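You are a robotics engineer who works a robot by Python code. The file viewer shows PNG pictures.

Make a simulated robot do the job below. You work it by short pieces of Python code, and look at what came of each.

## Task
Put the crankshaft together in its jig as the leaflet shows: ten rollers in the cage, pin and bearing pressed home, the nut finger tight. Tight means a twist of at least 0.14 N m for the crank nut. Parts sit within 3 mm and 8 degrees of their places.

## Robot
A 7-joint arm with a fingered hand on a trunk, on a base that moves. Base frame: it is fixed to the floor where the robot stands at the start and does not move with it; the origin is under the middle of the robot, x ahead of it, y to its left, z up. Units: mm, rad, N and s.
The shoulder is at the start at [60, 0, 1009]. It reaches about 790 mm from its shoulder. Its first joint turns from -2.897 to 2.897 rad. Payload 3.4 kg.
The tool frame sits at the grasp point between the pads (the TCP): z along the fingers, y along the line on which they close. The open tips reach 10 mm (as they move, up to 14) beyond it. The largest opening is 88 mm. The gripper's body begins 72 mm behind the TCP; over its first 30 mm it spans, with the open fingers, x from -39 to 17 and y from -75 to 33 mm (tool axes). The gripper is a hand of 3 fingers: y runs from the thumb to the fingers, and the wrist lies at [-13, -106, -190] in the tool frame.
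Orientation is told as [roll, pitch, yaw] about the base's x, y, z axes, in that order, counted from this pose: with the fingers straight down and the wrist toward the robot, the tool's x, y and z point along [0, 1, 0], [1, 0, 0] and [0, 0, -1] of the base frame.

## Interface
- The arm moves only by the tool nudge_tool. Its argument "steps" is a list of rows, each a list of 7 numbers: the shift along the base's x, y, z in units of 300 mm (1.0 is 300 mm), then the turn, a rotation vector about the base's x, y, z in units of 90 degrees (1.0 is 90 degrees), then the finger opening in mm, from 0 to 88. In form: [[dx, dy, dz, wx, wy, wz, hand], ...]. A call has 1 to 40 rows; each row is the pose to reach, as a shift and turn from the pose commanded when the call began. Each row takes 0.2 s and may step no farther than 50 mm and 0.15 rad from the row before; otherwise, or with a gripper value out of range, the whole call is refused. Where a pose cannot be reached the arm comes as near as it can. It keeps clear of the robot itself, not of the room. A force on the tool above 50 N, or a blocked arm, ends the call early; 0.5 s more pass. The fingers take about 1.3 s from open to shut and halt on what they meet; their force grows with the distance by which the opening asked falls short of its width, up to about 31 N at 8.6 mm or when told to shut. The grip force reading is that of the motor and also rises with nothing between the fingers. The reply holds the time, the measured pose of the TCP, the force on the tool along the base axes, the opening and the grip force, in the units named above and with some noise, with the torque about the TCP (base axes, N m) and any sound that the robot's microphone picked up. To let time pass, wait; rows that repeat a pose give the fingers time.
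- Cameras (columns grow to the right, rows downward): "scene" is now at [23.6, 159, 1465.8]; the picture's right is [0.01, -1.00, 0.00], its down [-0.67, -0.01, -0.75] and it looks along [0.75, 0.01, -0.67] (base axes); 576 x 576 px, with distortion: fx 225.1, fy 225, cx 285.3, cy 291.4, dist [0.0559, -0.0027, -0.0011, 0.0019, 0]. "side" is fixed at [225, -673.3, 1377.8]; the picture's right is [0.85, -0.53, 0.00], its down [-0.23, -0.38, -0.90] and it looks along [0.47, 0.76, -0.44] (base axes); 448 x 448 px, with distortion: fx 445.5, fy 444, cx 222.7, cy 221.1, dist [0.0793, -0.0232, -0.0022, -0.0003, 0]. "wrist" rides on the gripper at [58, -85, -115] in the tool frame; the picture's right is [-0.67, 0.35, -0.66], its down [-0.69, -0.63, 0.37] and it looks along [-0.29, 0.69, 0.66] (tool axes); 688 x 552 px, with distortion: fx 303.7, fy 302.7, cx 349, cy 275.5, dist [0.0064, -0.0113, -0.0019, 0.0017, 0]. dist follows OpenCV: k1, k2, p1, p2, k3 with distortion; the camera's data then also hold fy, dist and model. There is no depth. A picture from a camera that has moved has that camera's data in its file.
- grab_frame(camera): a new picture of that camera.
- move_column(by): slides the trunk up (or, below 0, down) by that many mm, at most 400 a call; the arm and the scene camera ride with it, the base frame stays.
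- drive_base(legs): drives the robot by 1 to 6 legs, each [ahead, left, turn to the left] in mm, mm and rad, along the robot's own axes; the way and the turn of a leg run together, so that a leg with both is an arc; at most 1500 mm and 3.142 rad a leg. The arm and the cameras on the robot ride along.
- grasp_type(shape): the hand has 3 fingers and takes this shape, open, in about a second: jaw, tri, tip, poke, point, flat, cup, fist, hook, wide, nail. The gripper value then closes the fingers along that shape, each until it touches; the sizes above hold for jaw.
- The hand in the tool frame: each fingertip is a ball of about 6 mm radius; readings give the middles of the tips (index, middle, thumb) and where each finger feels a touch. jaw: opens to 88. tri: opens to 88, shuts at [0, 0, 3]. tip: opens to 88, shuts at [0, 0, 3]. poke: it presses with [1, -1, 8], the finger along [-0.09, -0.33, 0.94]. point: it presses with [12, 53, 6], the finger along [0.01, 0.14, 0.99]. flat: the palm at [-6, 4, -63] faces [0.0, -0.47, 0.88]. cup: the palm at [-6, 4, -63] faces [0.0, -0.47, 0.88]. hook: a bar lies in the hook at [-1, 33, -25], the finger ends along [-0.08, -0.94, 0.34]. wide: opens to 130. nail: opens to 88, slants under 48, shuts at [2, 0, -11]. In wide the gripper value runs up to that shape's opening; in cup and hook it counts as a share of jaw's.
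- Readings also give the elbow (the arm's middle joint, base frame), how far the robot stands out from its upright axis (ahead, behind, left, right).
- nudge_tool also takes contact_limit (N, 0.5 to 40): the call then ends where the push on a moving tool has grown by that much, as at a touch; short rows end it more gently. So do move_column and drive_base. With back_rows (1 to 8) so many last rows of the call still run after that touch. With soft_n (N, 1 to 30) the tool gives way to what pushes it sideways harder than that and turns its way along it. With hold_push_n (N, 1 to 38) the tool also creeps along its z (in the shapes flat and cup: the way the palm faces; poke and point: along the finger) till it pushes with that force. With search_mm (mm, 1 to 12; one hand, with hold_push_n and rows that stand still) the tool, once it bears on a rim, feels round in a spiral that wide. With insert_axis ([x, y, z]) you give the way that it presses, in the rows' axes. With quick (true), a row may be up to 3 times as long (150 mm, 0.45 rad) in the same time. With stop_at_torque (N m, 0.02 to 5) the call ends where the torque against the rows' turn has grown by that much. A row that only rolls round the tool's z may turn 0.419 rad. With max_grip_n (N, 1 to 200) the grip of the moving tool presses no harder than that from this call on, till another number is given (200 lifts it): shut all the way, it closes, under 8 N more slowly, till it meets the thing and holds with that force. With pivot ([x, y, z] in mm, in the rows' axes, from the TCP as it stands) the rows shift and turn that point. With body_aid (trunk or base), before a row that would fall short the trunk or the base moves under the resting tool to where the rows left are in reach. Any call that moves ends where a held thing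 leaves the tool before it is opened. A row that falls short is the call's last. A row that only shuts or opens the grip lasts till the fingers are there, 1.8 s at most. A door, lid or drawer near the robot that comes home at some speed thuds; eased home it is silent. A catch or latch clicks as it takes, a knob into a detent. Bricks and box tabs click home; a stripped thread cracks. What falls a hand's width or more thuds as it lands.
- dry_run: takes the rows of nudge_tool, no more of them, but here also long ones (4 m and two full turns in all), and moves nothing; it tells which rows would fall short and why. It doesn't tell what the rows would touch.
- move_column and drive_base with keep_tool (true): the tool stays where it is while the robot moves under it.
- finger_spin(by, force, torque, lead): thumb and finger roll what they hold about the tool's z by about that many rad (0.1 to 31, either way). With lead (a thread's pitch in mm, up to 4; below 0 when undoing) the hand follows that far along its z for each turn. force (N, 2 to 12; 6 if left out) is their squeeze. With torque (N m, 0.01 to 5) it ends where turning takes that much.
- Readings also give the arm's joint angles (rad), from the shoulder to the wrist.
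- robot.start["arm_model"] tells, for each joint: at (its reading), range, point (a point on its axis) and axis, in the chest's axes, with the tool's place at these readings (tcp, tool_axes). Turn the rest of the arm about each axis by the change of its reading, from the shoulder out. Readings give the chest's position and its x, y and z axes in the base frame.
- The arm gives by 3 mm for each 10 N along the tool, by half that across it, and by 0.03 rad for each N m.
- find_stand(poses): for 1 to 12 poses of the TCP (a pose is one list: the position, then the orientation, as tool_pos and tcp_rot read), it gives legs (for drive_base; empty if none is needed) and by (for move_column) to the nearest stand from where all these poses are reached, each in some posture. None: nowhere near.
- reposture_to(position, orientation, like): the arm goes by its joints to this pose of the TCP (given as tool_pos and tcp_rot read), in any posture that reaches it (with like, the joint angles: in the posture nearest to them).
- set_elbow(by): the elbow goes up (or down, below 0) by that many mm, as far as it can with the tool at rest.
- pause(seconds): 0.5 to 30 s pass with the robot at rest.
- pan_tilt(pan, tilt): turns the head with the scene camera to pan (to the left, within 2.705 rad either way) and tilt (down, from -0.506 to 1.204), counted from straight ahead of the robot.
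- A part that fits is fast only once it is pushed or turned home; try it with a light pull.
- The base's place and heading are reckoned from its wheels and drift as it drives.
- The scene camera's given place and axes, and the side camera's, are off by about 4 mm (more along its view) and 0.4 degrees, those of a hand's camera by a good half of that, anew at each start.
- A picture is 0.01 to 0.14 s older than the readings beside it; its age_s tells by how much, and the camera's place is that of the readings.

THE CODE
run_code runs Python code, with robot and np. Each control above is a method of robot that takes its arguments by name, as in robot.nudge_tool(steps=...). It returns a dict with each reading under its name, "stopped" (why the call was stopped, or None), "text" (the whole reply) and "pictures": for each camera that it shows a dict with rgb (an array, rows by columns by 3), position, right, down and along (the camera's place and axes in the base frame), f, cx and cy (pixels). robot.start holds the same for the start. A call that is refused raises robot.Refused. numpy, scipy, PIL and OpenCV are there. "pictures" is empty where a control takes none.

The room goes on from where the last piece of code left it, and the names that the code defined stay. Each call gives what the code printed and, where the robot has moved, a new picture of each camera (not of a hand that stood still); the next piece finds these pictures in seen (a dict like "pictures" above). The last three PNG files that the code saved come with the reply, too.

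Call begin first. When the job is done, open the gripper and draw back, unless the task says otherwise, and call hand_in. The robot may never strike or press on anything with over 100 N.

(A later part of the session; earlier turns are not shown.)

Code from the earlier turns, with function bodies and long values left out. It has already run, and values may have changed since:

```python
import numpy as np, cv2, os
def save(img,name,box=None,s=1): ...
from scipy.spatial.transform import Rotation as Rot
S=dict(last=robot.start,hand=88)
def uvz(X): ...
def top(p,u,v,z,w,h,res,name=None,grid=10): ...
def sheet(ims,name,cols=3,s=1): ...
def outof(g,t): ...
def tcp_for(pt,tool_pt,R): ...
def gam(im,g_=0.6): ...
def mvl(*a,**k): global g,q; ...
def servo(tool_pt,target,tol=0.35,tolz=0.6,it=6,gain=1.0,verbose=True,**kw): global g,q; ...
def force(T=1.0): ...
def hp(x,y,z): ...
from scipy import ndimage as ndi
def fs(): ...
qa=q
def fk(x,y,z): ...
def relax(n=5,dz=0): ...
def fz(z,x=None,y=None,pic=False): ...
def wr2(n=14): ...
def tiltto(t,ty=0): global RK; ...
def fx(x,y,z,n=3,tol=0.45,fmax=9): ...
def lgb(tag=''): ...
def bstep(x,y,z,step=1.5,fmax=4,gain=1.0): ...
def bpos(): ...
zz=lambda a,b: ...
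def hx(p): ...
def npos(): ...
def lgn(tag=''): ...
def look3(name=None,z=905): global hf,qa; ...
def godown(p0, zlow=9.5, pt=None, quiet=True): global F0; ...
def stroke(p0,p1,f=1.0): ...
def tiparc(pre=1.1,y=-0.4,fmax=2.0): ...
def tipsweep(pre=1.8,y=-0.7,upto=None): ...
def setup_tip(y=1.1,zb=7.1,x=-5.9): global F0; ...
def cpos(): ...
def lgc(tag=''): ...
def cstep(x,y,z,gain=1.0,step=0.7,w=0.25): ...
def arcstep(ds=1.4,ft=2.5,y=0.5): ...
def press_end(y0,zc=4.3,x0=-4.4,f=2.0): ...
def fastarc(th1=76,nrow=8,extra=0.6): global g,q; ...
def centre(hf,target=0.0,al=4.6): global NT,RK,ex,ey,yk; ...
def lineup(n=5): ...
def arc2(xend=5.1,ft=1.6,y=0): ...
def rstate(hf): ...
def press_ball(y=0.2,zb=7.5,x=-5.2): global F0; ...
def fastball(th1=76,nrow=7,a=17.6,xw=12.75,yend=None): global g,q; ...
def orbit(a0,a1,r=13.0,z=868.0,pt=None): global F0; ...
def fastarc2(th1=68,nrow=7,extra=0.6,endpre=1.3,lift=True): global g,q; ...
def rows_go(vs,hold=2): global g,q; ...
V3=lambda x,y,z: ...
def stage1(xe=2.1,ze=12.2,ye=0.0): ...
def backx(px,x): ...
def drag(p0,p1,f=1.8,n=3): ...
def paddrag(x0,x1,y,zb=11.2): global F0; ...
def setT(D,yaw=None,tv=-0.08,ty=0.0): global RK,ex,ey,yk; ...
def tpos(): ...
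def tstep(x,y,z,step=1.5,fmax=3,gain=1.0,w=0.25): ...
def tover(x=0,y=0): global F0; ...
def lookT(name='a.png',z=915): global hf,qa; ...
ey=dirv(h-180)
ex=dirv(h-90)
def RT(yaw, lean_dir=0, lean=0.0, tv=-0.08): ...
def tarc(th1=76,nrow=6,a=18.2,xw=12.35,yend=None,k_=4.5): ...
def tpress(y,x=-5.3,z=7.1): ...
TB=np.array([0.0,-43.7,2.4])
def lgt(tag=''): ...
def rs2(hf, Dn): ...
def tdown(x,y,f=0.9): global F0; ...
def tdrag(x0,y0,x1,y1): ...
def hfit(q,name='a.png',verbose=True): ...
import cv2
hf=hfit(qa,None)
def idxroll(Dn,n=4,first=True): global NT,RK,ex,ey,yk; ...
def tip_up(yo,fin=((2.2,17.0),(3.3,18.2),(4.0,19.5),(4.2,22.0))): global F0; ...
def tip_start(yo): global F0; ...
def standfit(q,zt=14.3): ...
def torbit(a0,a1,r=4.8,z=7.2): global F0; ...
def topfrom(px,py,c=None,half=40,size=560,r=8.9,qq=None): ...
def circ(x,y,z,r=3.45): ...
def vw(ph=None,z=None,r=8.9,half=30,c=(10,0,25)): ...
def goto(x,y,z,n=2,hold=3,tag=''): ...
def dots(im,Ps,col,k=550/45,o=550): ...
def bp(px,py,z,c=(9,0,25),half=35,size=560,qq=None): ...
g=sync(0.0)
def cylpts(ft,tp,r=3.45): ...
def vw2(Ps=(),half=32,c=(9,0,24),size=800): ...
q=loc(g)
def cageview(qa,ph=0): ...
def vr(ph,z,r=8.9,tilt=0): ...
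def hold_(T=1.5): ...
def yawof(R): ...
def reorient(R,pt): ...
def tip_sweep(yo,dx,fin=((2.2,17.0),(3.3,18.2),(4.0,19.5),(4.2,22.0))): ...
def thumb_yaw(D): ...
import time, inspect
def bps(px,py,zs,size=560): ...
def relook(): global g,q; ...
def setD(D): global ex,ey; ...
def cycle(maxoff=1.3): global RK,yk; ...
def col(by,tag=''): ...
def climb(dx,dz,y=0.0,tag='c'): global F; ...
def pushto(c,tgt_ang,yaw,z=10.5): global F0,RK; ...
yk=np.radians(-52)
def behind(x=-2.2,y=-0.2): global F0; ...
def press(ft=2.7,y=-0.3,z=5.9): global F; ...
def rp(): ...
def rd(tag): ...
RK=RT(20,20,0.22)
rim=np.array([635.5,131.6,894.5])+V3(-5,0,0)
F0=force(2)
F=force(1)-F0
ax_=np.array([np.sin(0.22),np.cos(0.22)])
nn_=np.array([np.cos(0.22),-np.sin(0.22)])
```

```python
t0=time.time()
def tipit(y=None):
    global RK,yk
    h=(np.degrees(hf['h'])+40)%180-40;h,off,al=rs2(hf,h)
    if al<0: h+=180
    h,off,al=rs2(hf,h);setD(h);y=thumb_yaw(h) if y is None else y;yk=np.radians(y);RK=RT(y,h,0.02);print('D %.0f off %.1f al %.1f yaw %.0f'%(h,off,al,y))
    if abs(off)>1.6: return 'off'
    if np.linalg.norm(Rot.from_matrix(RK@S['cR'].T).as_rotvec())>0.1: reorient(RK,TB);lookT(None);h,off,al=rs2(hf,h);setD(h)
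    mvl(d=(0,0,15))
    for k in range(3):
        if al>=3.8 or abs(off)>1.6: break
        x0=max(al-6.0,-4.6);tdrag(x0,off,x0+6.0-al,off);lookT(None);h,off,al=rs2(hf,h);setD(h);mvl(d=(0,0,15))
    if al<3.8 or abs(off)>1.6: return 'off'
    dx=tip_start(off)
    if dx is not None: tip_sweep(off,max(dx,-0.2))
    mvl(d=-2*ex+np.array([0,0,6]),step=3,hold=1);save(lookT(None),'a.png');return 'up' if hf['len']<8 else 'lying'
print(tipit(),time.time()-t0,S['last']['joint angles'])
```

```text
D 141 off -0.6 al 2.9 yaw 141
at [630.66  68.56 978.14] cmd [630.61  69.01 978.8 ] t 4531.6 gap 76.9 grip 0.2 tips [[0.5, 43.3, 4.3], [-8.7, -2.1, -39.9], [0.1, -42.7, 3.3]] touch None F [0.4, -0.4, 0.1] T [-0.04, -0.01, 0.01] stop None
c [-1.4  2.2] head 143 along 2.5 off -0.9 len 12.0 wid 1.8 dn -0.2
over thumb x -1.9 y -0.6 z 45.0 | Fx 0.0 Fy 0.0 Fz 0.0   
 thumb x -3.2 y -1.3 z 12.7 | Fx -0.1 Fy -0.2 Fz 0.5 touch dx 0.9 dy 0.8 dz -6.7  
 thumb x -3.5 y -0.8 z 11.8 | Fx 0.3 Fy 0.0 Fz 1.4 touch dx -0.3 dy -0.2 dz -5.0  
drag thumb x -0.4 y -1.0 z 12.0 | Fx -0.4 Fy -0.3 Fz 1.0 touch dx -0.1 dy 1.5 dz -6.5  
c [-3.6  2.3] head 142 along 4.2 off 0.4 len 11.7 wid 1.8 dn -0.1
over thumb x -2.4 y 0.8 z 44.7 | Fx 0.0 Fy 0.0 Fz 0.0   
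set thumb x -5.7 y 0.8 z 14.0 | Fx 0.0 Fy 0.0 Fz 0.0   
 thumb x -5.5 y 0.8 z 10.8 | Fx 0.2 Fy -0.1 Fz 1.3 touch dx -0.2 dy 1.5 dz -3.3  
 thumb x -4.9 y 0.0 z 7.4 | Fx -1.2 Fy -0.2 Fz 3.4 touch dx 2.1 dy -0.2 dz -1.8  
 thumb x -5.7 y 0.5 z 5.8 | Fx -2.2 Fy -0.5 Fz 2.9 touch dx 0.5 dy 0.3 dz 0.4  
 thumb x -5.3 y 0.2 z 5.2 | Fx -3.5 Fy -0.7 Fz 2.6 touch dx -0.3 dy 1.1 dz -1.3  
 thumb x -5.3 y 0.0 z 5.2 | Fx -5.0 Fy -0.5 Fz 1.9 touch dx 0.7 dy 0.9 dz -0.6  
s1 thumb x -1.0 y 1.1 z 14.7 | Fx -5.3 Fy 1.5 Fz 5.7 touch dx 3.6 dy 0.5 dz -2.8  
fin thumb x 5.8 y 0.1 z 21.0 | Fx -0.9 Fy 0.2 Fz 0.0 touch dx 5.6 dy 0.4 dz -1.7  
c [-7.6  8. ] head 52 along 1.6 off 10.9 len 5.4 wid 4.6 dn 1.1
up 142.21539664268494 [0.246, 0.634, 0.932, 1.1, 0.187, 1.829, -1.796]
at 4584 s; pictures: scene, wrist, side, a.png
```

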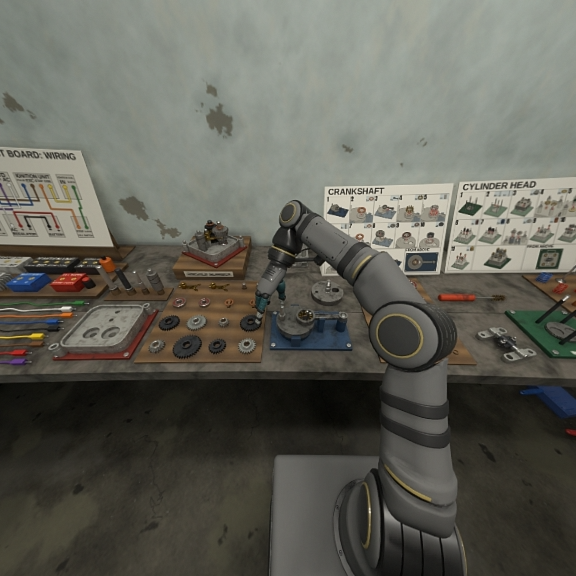

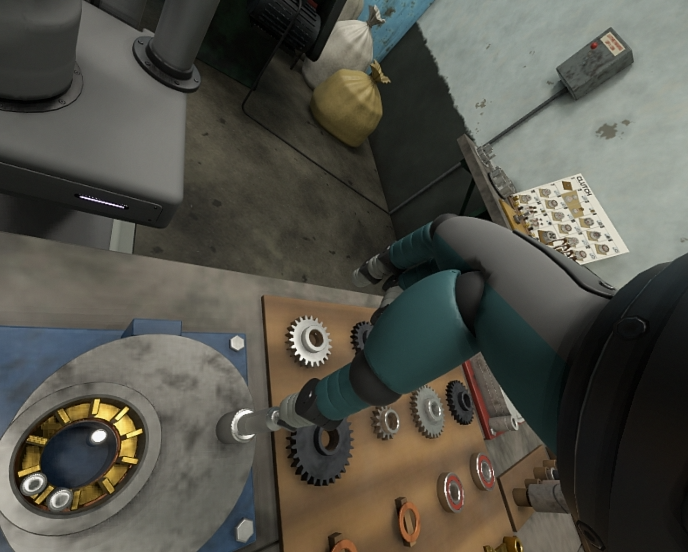

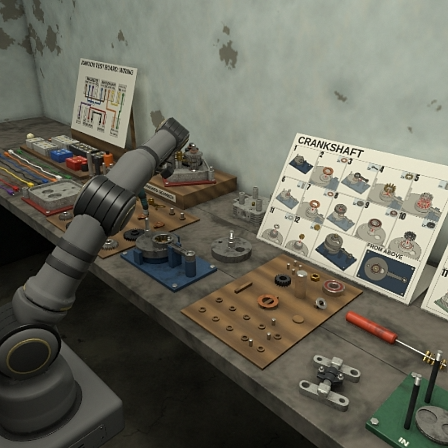

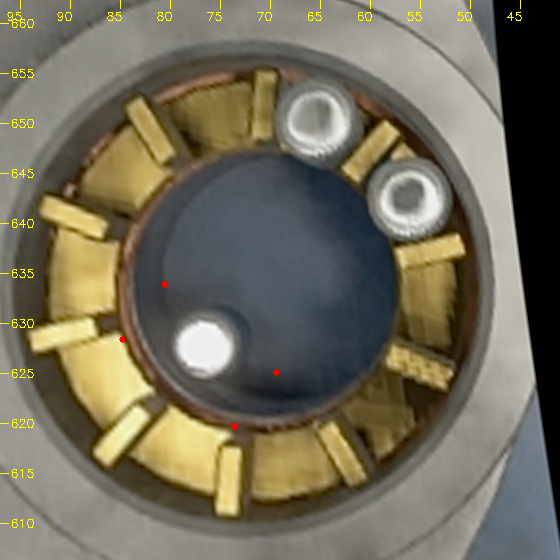

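```python
c=standfit(qa)
setD(125);RK=RT(42,125+180,0.16);yk=np.radians(42)
reorient(RK,TB);print(S['last']['joint angles'],S['last']['elbow'])
lookT(None);c=standfit(qa);cageview(qa,-4)
```

```text
standing at [-6.2  6.3] ang 135 r 8.9 area 19.3
[0.56, 0.012, 0.628, 1.656, 0.632, 1.012, -0.822] [293.7, 29.1, 1119.2]
c [-7.  7.] head 73 along 4.7 off 8.8 len 5.5 wid 5.1 dn 1.1
standing at [-6.3  6.4] ang 135 r 9.0 area 20.1
at 4592 s; pictures: scene, wrist, side, a.png
```

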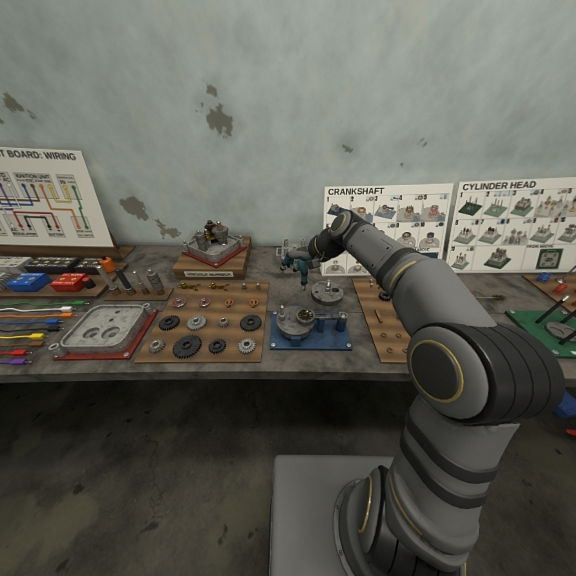

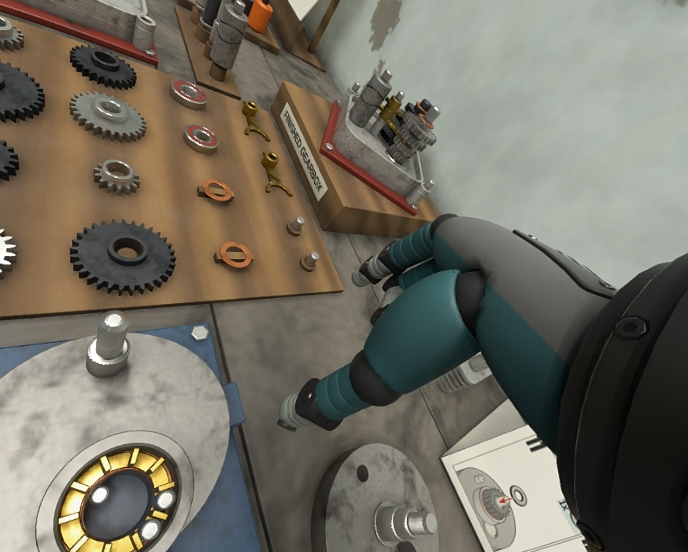

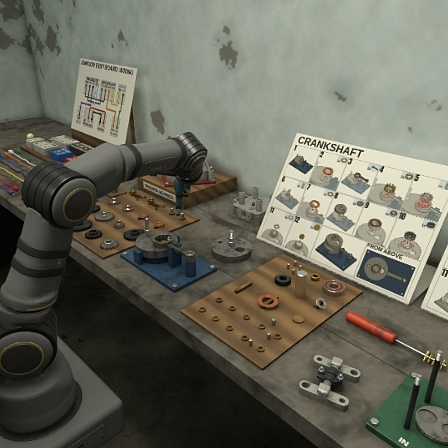

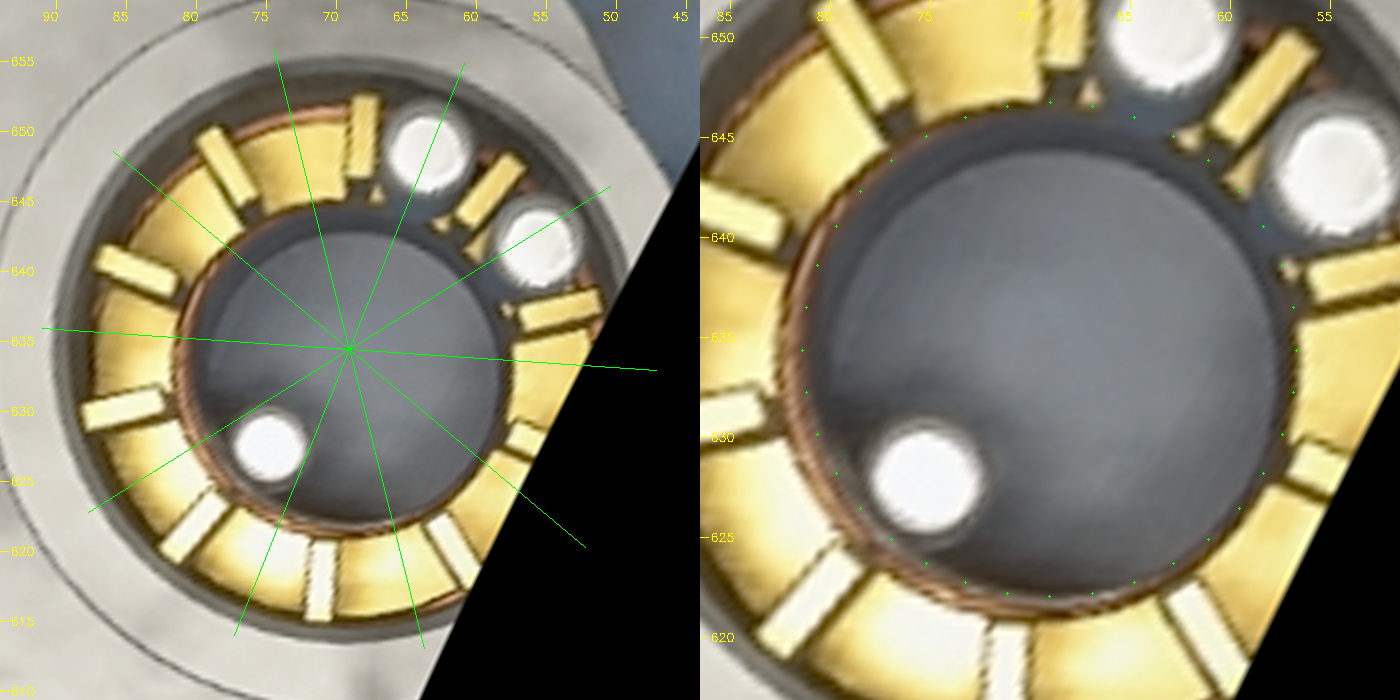

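```python
pa=lambda a,r_,z_: hp(r_*np.cos(np.radians(a)),r_*np.sin(np.radians(a)),z_)
setD(121);mvl(d=(0,0,10))
mvl(tcp_for(pa(240,2,62),TB,RK),RK);mvl(d=pa(240,3,46)-outof(q,TB),step=8);servo(TB,pa(240,3,45),tol=0.7,tolz=2,it=3,verbose=False);F0=force(1.0)
mvl(d=pa(238,3.5,24)-outof(q,TB),step=4,contact_limit=5);servo(TB,pa(236,4.3,22),tol=0.5,tolz=2,it=3,verbose=False);lgt()
col(9.0-tpos()[2])
ims=[vr(14,14.2)]
c_=outof(q,TB);rows_go([pa(a,4.5,9)-c_ for a in (228,220,212)],hold=3);lgt();p_=outof(q,TB)-hp(0,0,0);print(np.degrees(np.arctan2(p_[1],p_[0]))%360,np.hypot(*p_[:2]))
ims.append(vr(0,14.2));sheet(ims,'a.png',cols=2)
```

```text
thumb x -1.5 y 3.7 z 22.0 | Fx -0.0 Fy 0.2 Fz 0.7   
 thumb x -2.1 y 4.0 z 8.8 | Fx 0.7 Fy 0.3 Fz 0.0   
 thumb x -0.0 y 4.6 z 8.8 | Fx -0.5 Fy 0.3 Fz -0.1 touch dx 5.0 dy -0.8 dz 0.2  
211.25852069353056 4.585816543724493
at 4603 s; pictures: scene, wrist, side, a.png
```

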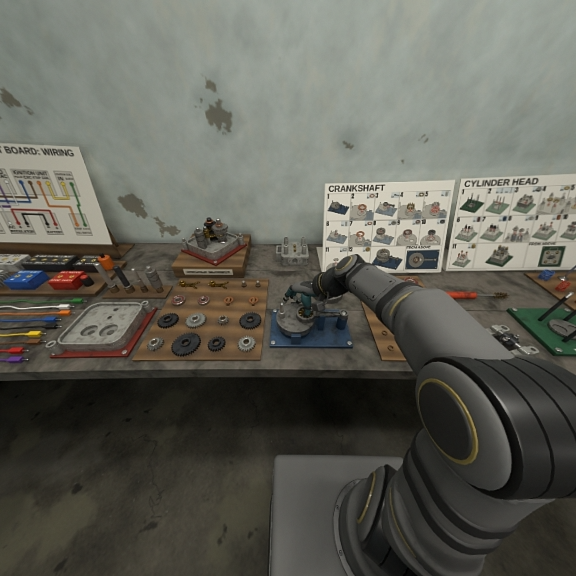

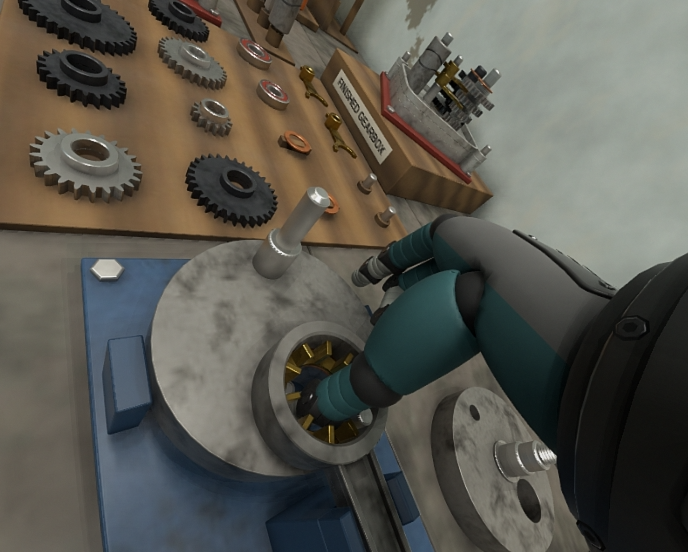

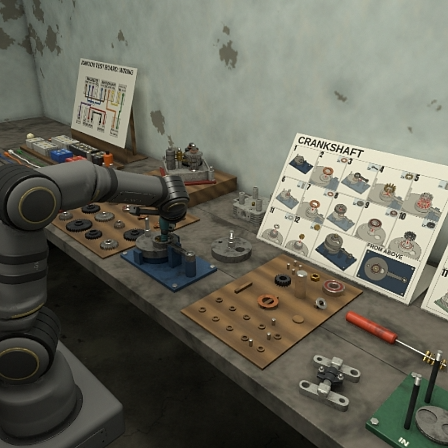

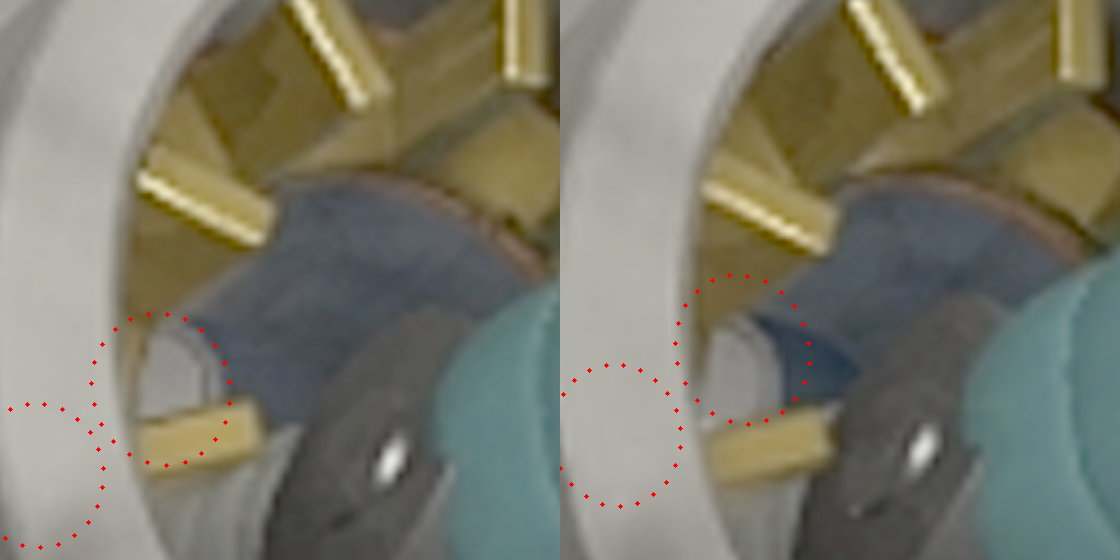

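```python
c_=outof(q,TB);rows_go([pa(a,4.6,9)-c_ for a in (207,203,199)],hold=5);lgt();p_=outof(q,TB)-hp(0,0,0);print(np.degrees(np.arctan2(p_[1],p_[0]))%360,np.hypot(*p_[:2]))
save(vr(0,14.2),'a.png')
```

```text
thumb x 0.4 y 4.7 z 9.3 | Fx -1.2 Fy 0.2 Fz -0.1 touch dx 5.0 dy -1.0 dz -1.2  
205.6724700238325 4.68327298382827
at 4605 s; pictures: scene, wrist, side, a.png
```

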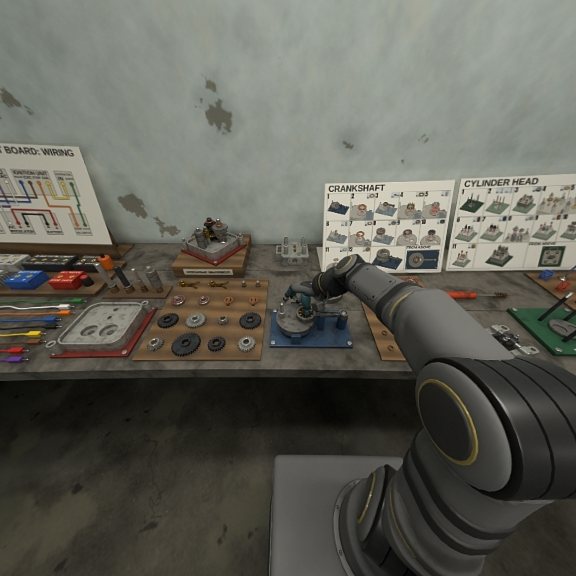

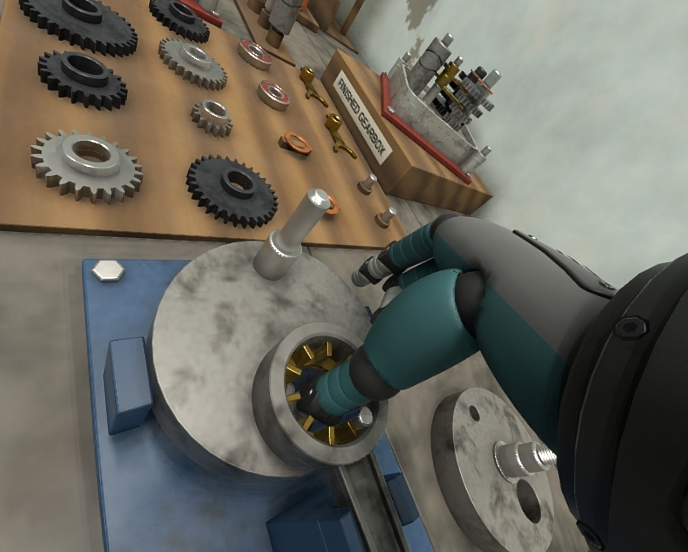

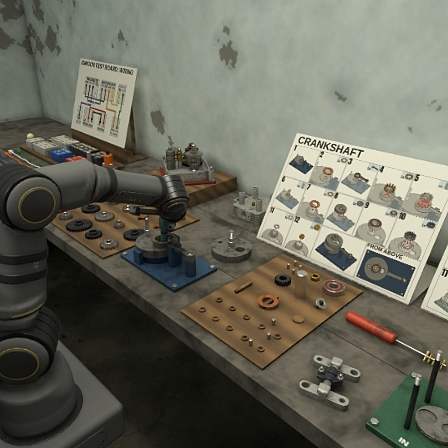

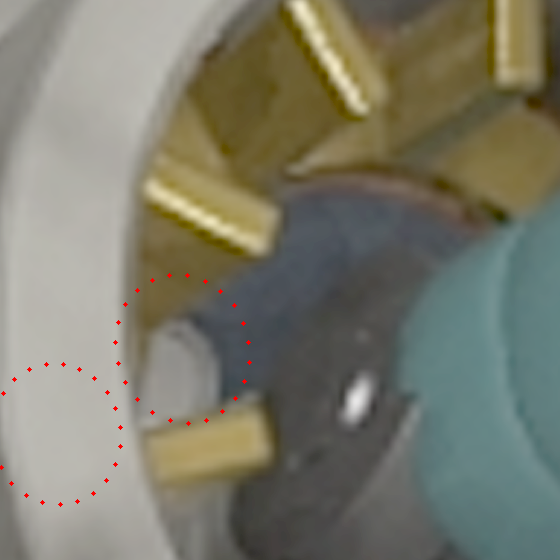

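```python
def hub(q_=None):
    im=(q_ or g)['rgb'].astype(float).mean(2);w=im[380:415,298:322];w=ndi.gaussian_filter(w,0.8);i=np.unravel_index(w.argmax(),w.shape);return (i[1]+298,i[0]+380)
def crop(): return cv2.resize(np.array(gam(g['rgb'][340:460,255:375],0.8)),None,fx=4.6,fy=4.6,interpolation=cv2.INTER_CUBIC)
ims=[crop()];print(S['last']['fingertips'],S['last']['finger_gap'],S['last']['grip_force'])
mvl(d=(0,0,0),hold=5,max_grip_n=1,w=0);lgt();ims.append(crop());print(S['last']['fingertips'],S['last']['finger_gap'],S['last']['grip_force'])
force(2);relook();lgt();ims.append(crop());print(S['last']['fingertips'],S['last']['finger_gap'],S['last']['grip_force'])
sheet(ims,'a.png',cols=3)
```

```text
[[0.5, 43.3, 4.3], [-8.7, -2.1, -39.9], [0.1, -44.4, 3.4]] 78.0 0.1
 thumb x 0.4 y 4.7 z 9.1 | Fx -1.3 Fy 0.4 Fz 0.1 touch dx 5.0 dy -0.9 dz 0.9  
[[0.5, 43.3, 4.3], [-8.7, -2.1, -39.9], [-0.3, -43.8, 2.7]] 75.6 0.0
 thumb x 0.6 y 4.6 z 9.0 | Fx -1.4 Fy 0.5 Fz -0.3 touch dx 5.2 dy -0.4 dz 0.7  
[[0.5, 43.3, 4.3], [-8.7, -2.1, -39.9], [-0.3, -43.8, 2.7]] 74.5 0.0
at 4608 s; pictures: scene, wrist, side, a.png
```

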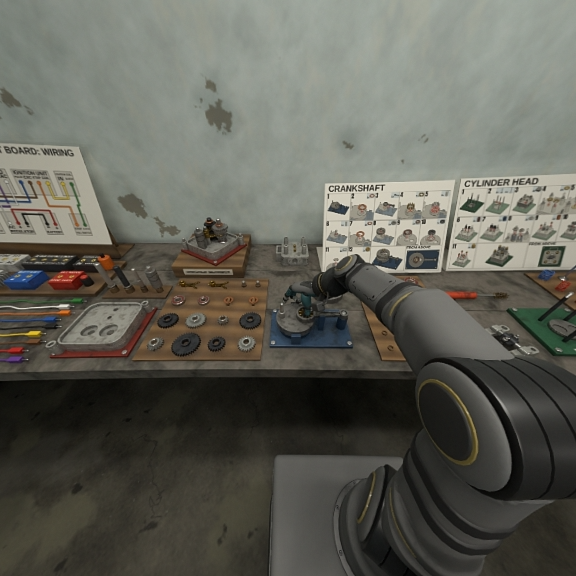

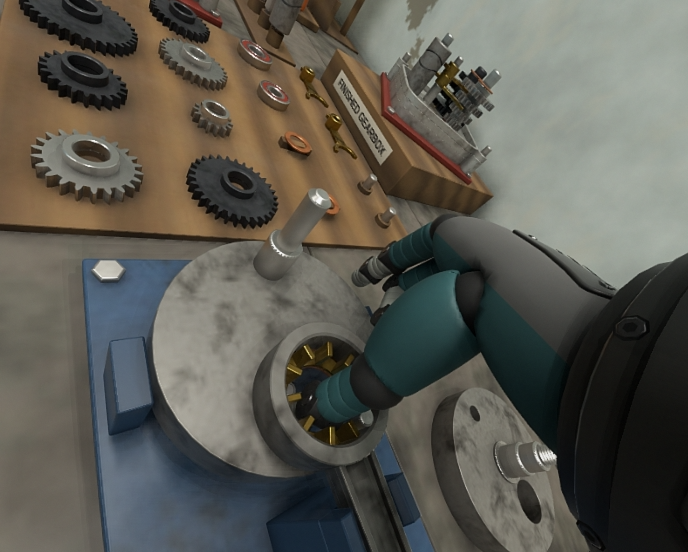

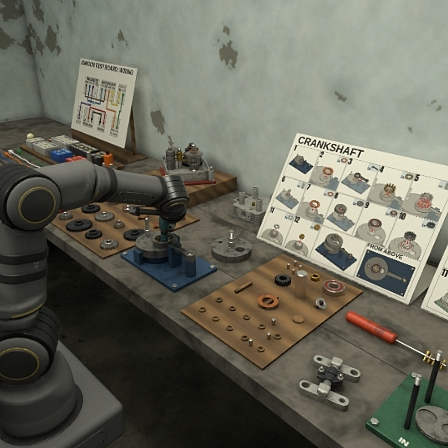

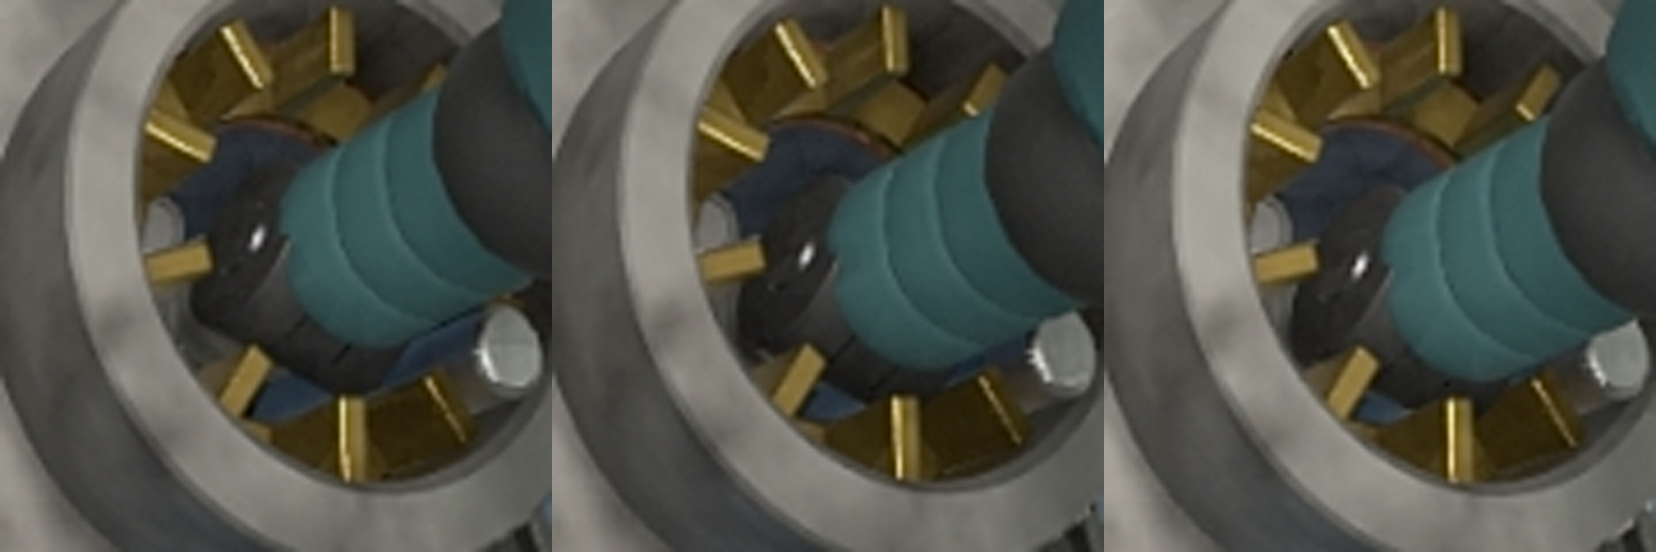

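```python
ims=[]
for y in (2.3,0.2):
    goto(0.5,y,8.6,n=3,hold=3,tag='roll');F=hold_(0.8);relook();ims.append(vr(0,14.2))
    if not S['last'].get('touch'): break
sheet(ims,'a.png',cols=2)
```

```text
roll thumb x 0.5 y 2.4 z 8.8 | Fx -1.8 Fy 0.6 Fz -0.1 touch dx 4.9 dy 0.1 dz 0.5  
held ang -1 thumb x 0.5 y 2.4 z 8.8 | Fx -2.2 Fy 0.0 Fz 0.0 touch dx 4.9 dy -0.6 dz 0.2  
roll thumb x 0.5 y 0.4 z 8.5 | Fx -2.0 Fy 0.6 Fz 1.0 touch dx 5.0 dy 0.2 dz 0.2  
held ang -2 thumb x 0.5 y 0.4 z 8.5 | Fx -2.4 Fy 0.1 Fz 0.5 touch dx 4.9 dy -0.0 dz 0.1
at 4613 s; pictures: scene, wrist, side, a.png
```

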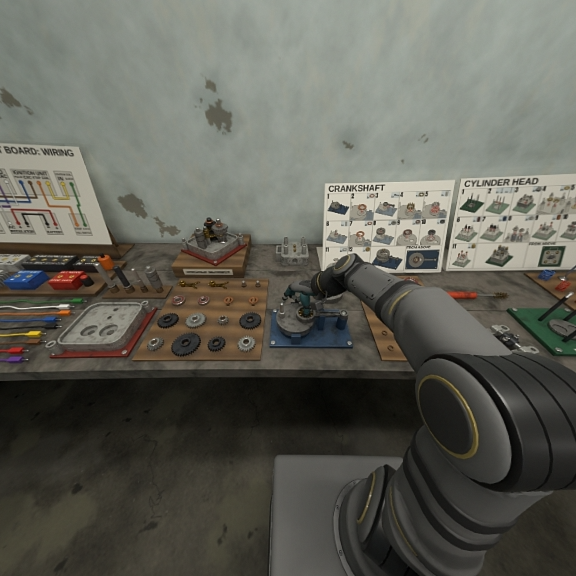

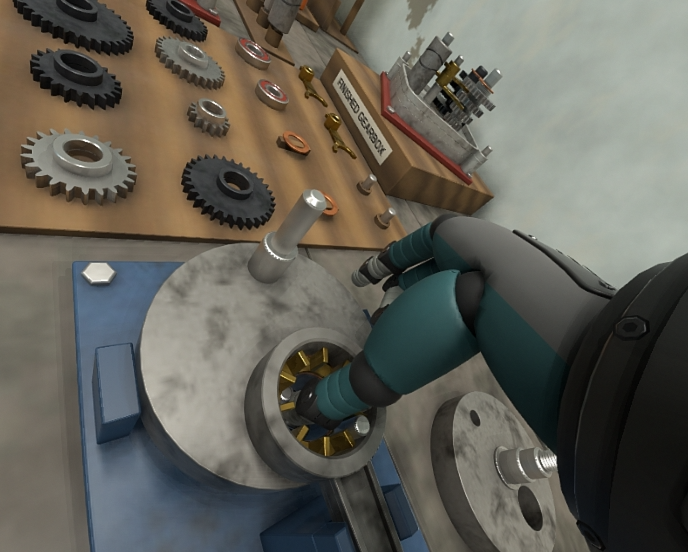

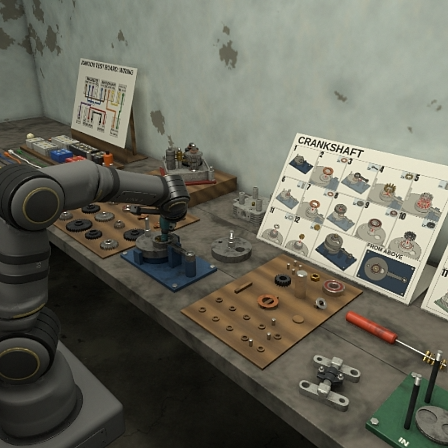

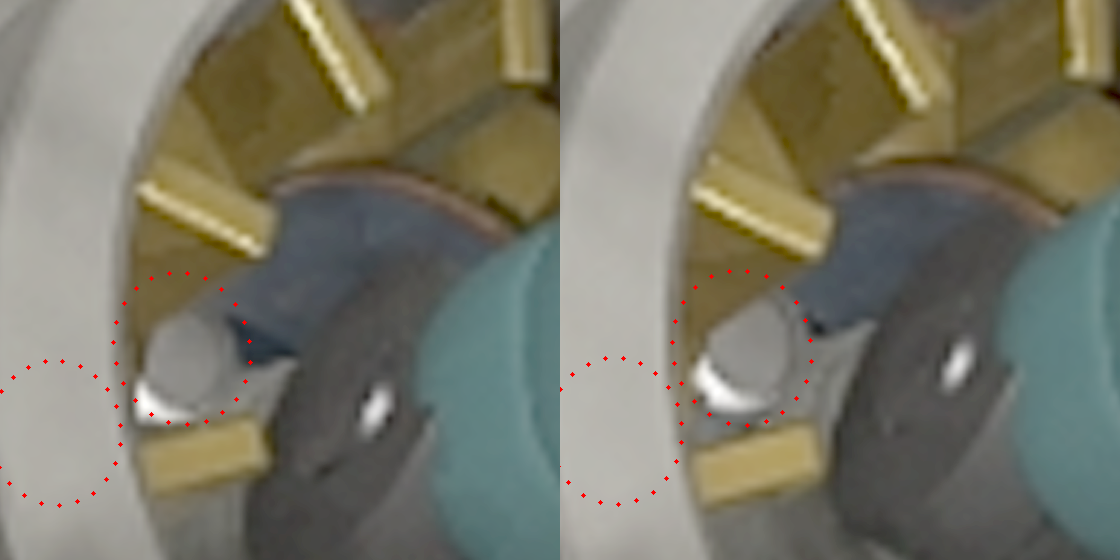

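```python
goto(-1.6,0.1,8.5,tag='release');col(6.0-tpos()[2]);F0=force(1.5)
press(2.2,0.0,5.9)
ims=[vr(0,14.2)]
if abs(tpos()[1])<0.45 and -F@ex>1.5:
    for by in (6,6.5):
        col(by,'up');F=hold_(0.6);ims.append(vr(0,tpos()[2]+8.3))
        if -F@ex<1.0 or abs(F@ey)>0.4*abs(F@ex)+0.3: break
sheet(ims,'a.png',cols=3)
```

```text
release thumb x -1.1 y -0.4 z 8.6 | Fx -0.6 Fy 0.0 Fz -0.2   
 thumb x -1.0 y -0.7 z 6.4 | Fx 0.2 Fy 0.8 Fz -0.2   
press thumb x -0.0 y 0.1 z 6.1 | Fx -0.7 Fy 0.5 Fz 0.0 touch dx 6.4 dy 1.4 dz 0.3  
held ang 6 thumb x -0.0 y 0.1 z 6.1 | Fx -0.2 Fy -0.0 Fz -0.4 touch dx 5.7 dy 2.3 dz 0.5  
held ang -2 thumb x 0.8 y 0.1 z 5.8 | Fx -1.2 Fy 0.0 Fz 0.5 touch dx 2.2 dy 2.7 dz -2.7  
 thumb x 0.8 y 0.1 z 5.8 | Fx -1.2 Fy 0.0 Fz 0.5 touch dx 2.2 dy 2.7 dz -2.7  
held ang 10 thumb x 0.7 y 0.1 z 6.0 | Fx -1.7 Fy -0.3 Fz 0.2 touch dx 3.9 dy 2.3 dz -1.9  
 thumb x 0.7 y 0.1 z 5.6 | Fx -1.7 Fy -0.3 Fz 0.2 touch dx 3.9 dy 2.3 dz -1.9  
up thumb x 1.0 y -0.3 z 11.8 | Fx -1.3 Fy -0.8 Fz 0.4 touch dx 5.2 dy 2.1 dz -1.4  
held ang 7 thumb x 1.0 y -0.3 z 11.8 | Fx -2.0 Fy -0.3 Fz -0.1 touch dx 4.0 dy 2.6 dz 0.3  
up thumb x 1.1 y -0.5 z 17.6 | Fx -2.7 Fy -0.4 Fz -1.1 touch dx 4.5 dy 2.4 dz 0.1  
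held ang 21 thumb x 1.1 y -0.5 z 17.6 | Fx -2.3 Fy -0.9 Fz -0.6 touch dx 5.9 dy 0.5 dz -1.5
at 4629 s; pictures: scene, wrist, side, a.png
```

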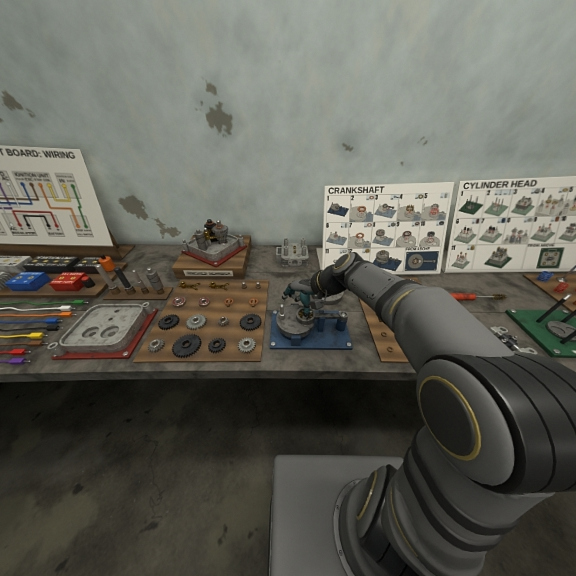

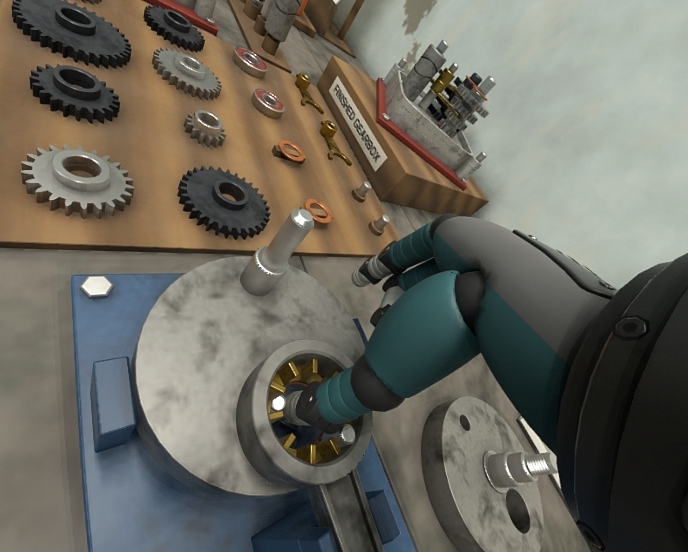

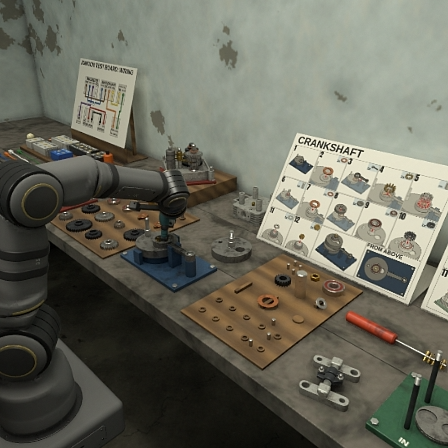

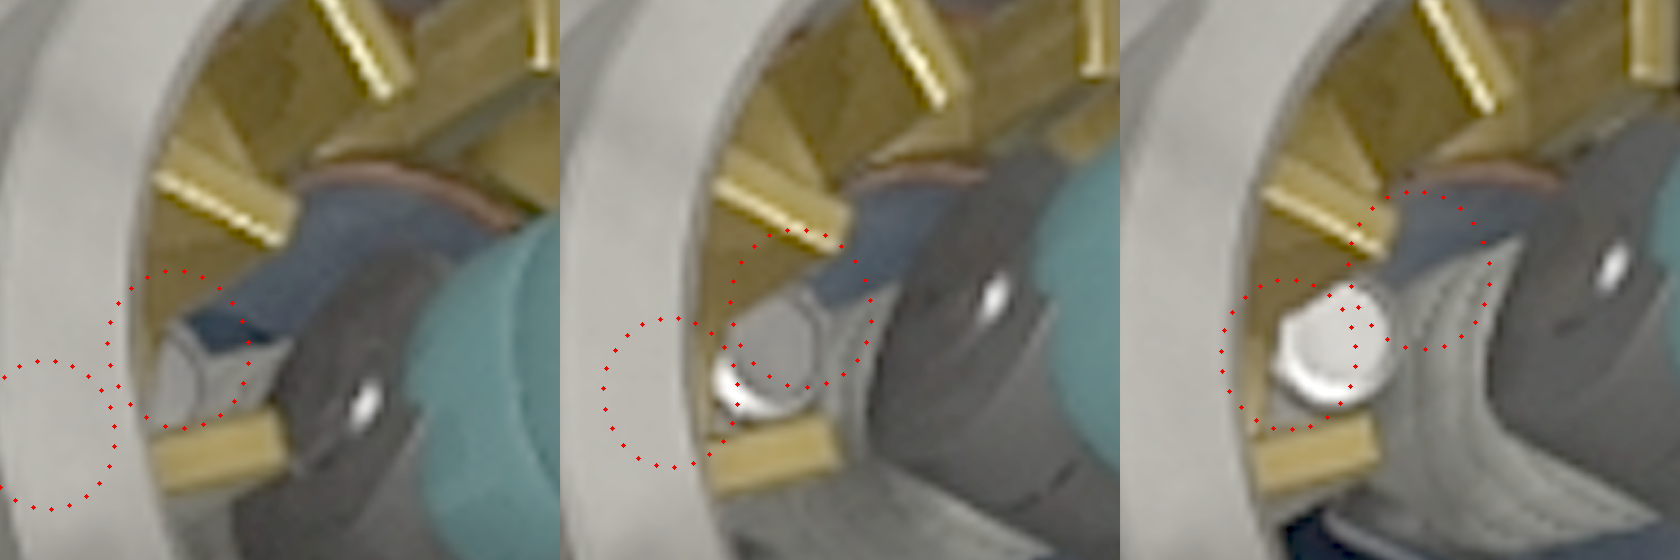

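```python
rows_go([V3(-0.1,0.3,-2),V3(-0.2,0.7,-4),V3(-0.3,1.0,-6.3)],hold=2);lgt('down');ims=[vr(20,14.2)]
rows_go([V3(-1.2,-0.4,0),V3(-2.2,-0.7,0)],hold=2);lgt('rel');ims.append(vr(20,14.2))
col(14);mvl(d=(0,0,22),step=6)
lookT(None);c=standfit(qa);cageview(qa,-4);sheet(ims,'b.png',cols=2)
```

```text
down thumb x 0.1 y 1.0 z 12.1 | Fx -1.7 Fy -0.8 Fz 0.5 touch dx 5.1 dy 2.4 dz -1.2  
rel thumb x -0.8 y 0.4 z 11.7 | Fx -1.3 Fy -0.6 Fz -0.7 touch dx 5.9 dy 3.2 dz 0.3  
 thumb x -0.8 y 0.7 z 25.7 | Fx -0.3 Fy 0.3 Fz -0.5   
c [-7.1  6.1] head 76 along 4.2 off 8.4 len 5.6 wid 5.2 dn 1.3
standing at [-6.3  5.5] ang 139 r 8.4 area 20.6
at 4637 s; pictures: scene, wrist, side, a.png, b.png
```

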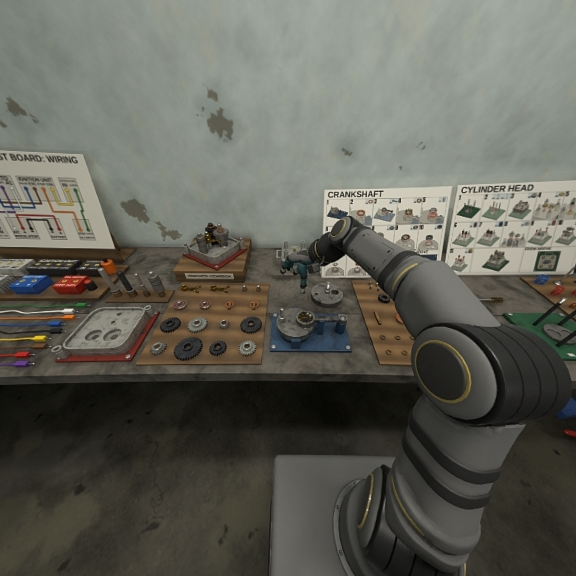

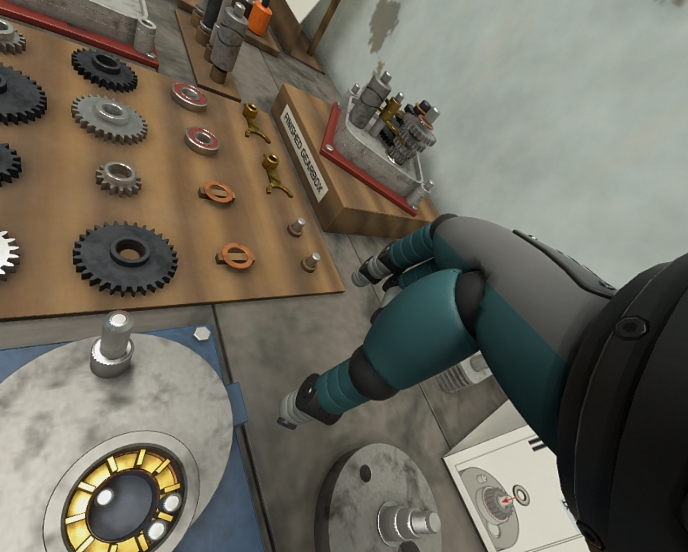

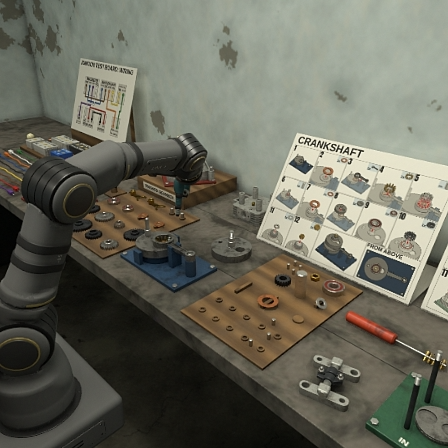

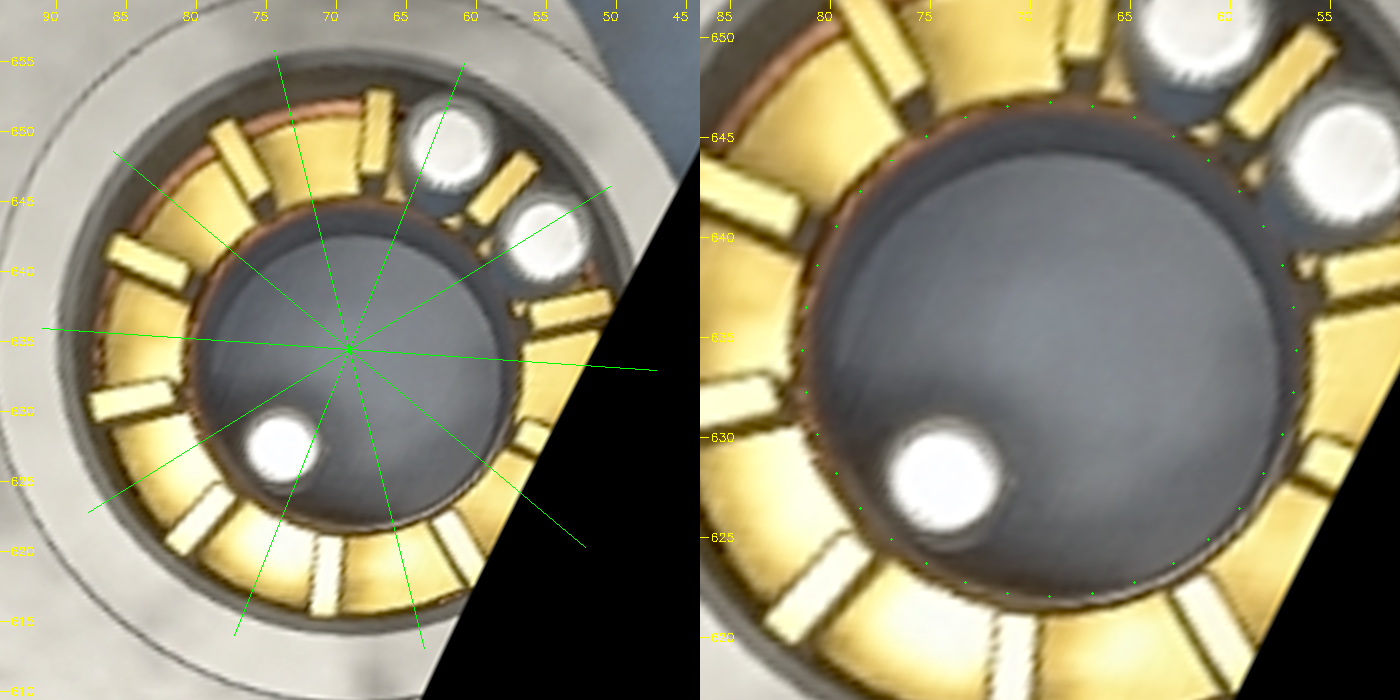

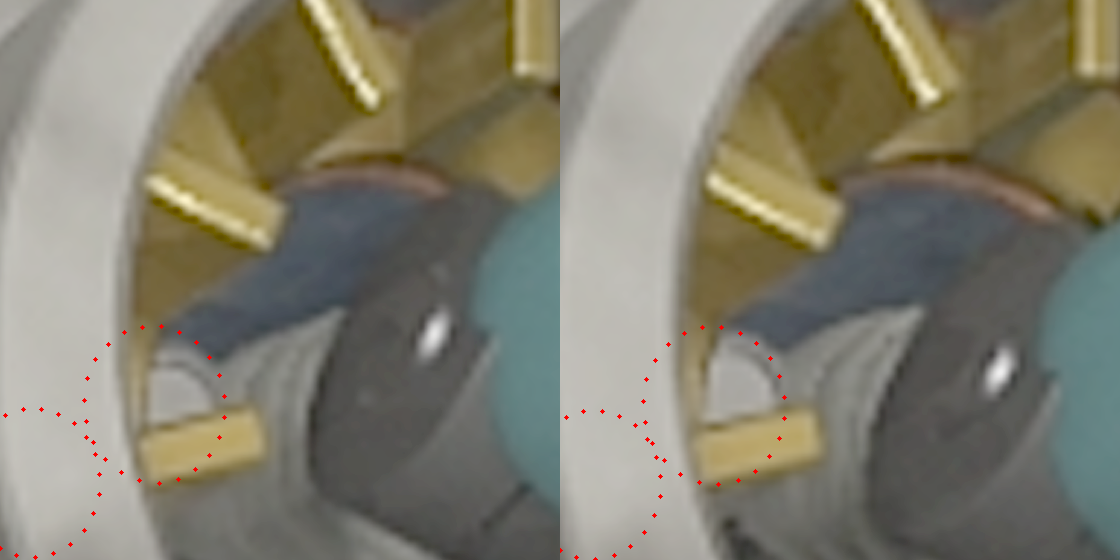

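```python
setD(122);RK=RT(42,122+180,0.085)
mvl(d=(0,0,10),hand=80,hold=4);mvl(d=(0,0,0),hand=74,hold=4);tover(1,0)
mvl(d=fk(2,0,25)-outof(q,TB),step=4);servo(TB,fk(3,0,23.6),tol=0.6,tolz=0.7,it=3,verbose=False);lgt()
for x in (5.8,7.0,7.9,8.5):
    if not tstep(x,0.3,23.6,fmax=1.6): break
tstep(2,2,23.6);tstep(-1.6,4.2,22);servo(TB,fk(-1.7,4.4,22),tol=0.5,tolz=1.0,it=3,verbose=False);F0=force(1.5);lgt()
for z in (12,6.8): col(z-tpos()[2])
ims=[vr(17,14.2)]
goto(-0.1,4.4,6.7,tag='touch');F=hold_(0.8);relook();ims.append(vr(17,14.2))
sheet(ims,'a.png',cols=2)
```

```text
over thumb x 0.7 y 0.2 z 44.6 | Fx 0.0 Fy 0.0 Fz 0.0   
 thumb x 2.7 y 0.2 z 24.0 | Fx -0.3 Fy -0.6 Fz 0.2   
 thumb x 5.4 y 1.2 z 23.3 | Fx 0.5 Fy -0.0 Fz -0.0   
 thumb x 7.2 y 0.0 z 23.9 | Fx -0.8 Fy 0.2 Fz 0.3 touch dx 5.1 dy -1.1 dz 0.4  
 thumb x 8.0 y 0.2 z 24.3 | Fx -0.8 Fy -0.0 Fz -0.2 touch dx 5.7 dy -1.7 dz 0.3  
 thumb x 8.3 y 0.4 z 23.3 | Fx -1.5 Fy -0.2 Fz 0.8 touch dx 4.1 dy -1.4 dz 0.4  
 thumb x 1.2 y 2.1 z 22.4 | Fx -0.3 Fy -0.4 Fz 0.2   
 thumb x -0.8 y 4.1 z 23.0 | Fx -0.1 Fy 0.5 Fz -0.2   
 thumb x -1.8 y 4.7 z 22.2 | Fx 0.0 Fy 0.0 Fz 0.0   
 thumb x -1.8 y 4.8 z 12.0 | Fx 0.0 Fy -0.3 Fz 0.6   
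 thumb x -2.1 y 4.6 z 6.6 | Fx -0.3 Fy 0.0 Fz 0.5   
touch thumb x -0.0 y 4.4 z 6.2 | Fx -0.7 Fy 0.2 Fz 0.6 touch dx 5.0 dy -1.0 dz 0.8  
held ang 1 thumb x -0.0 y 4.4 z 6.2 | Fx -0.7 Fy -0.0 Fz 0.1 touch dx 4.8 dy -1.5 dz 0.6
at 4661 s; pictures: scene, wrist, side, a.png
```

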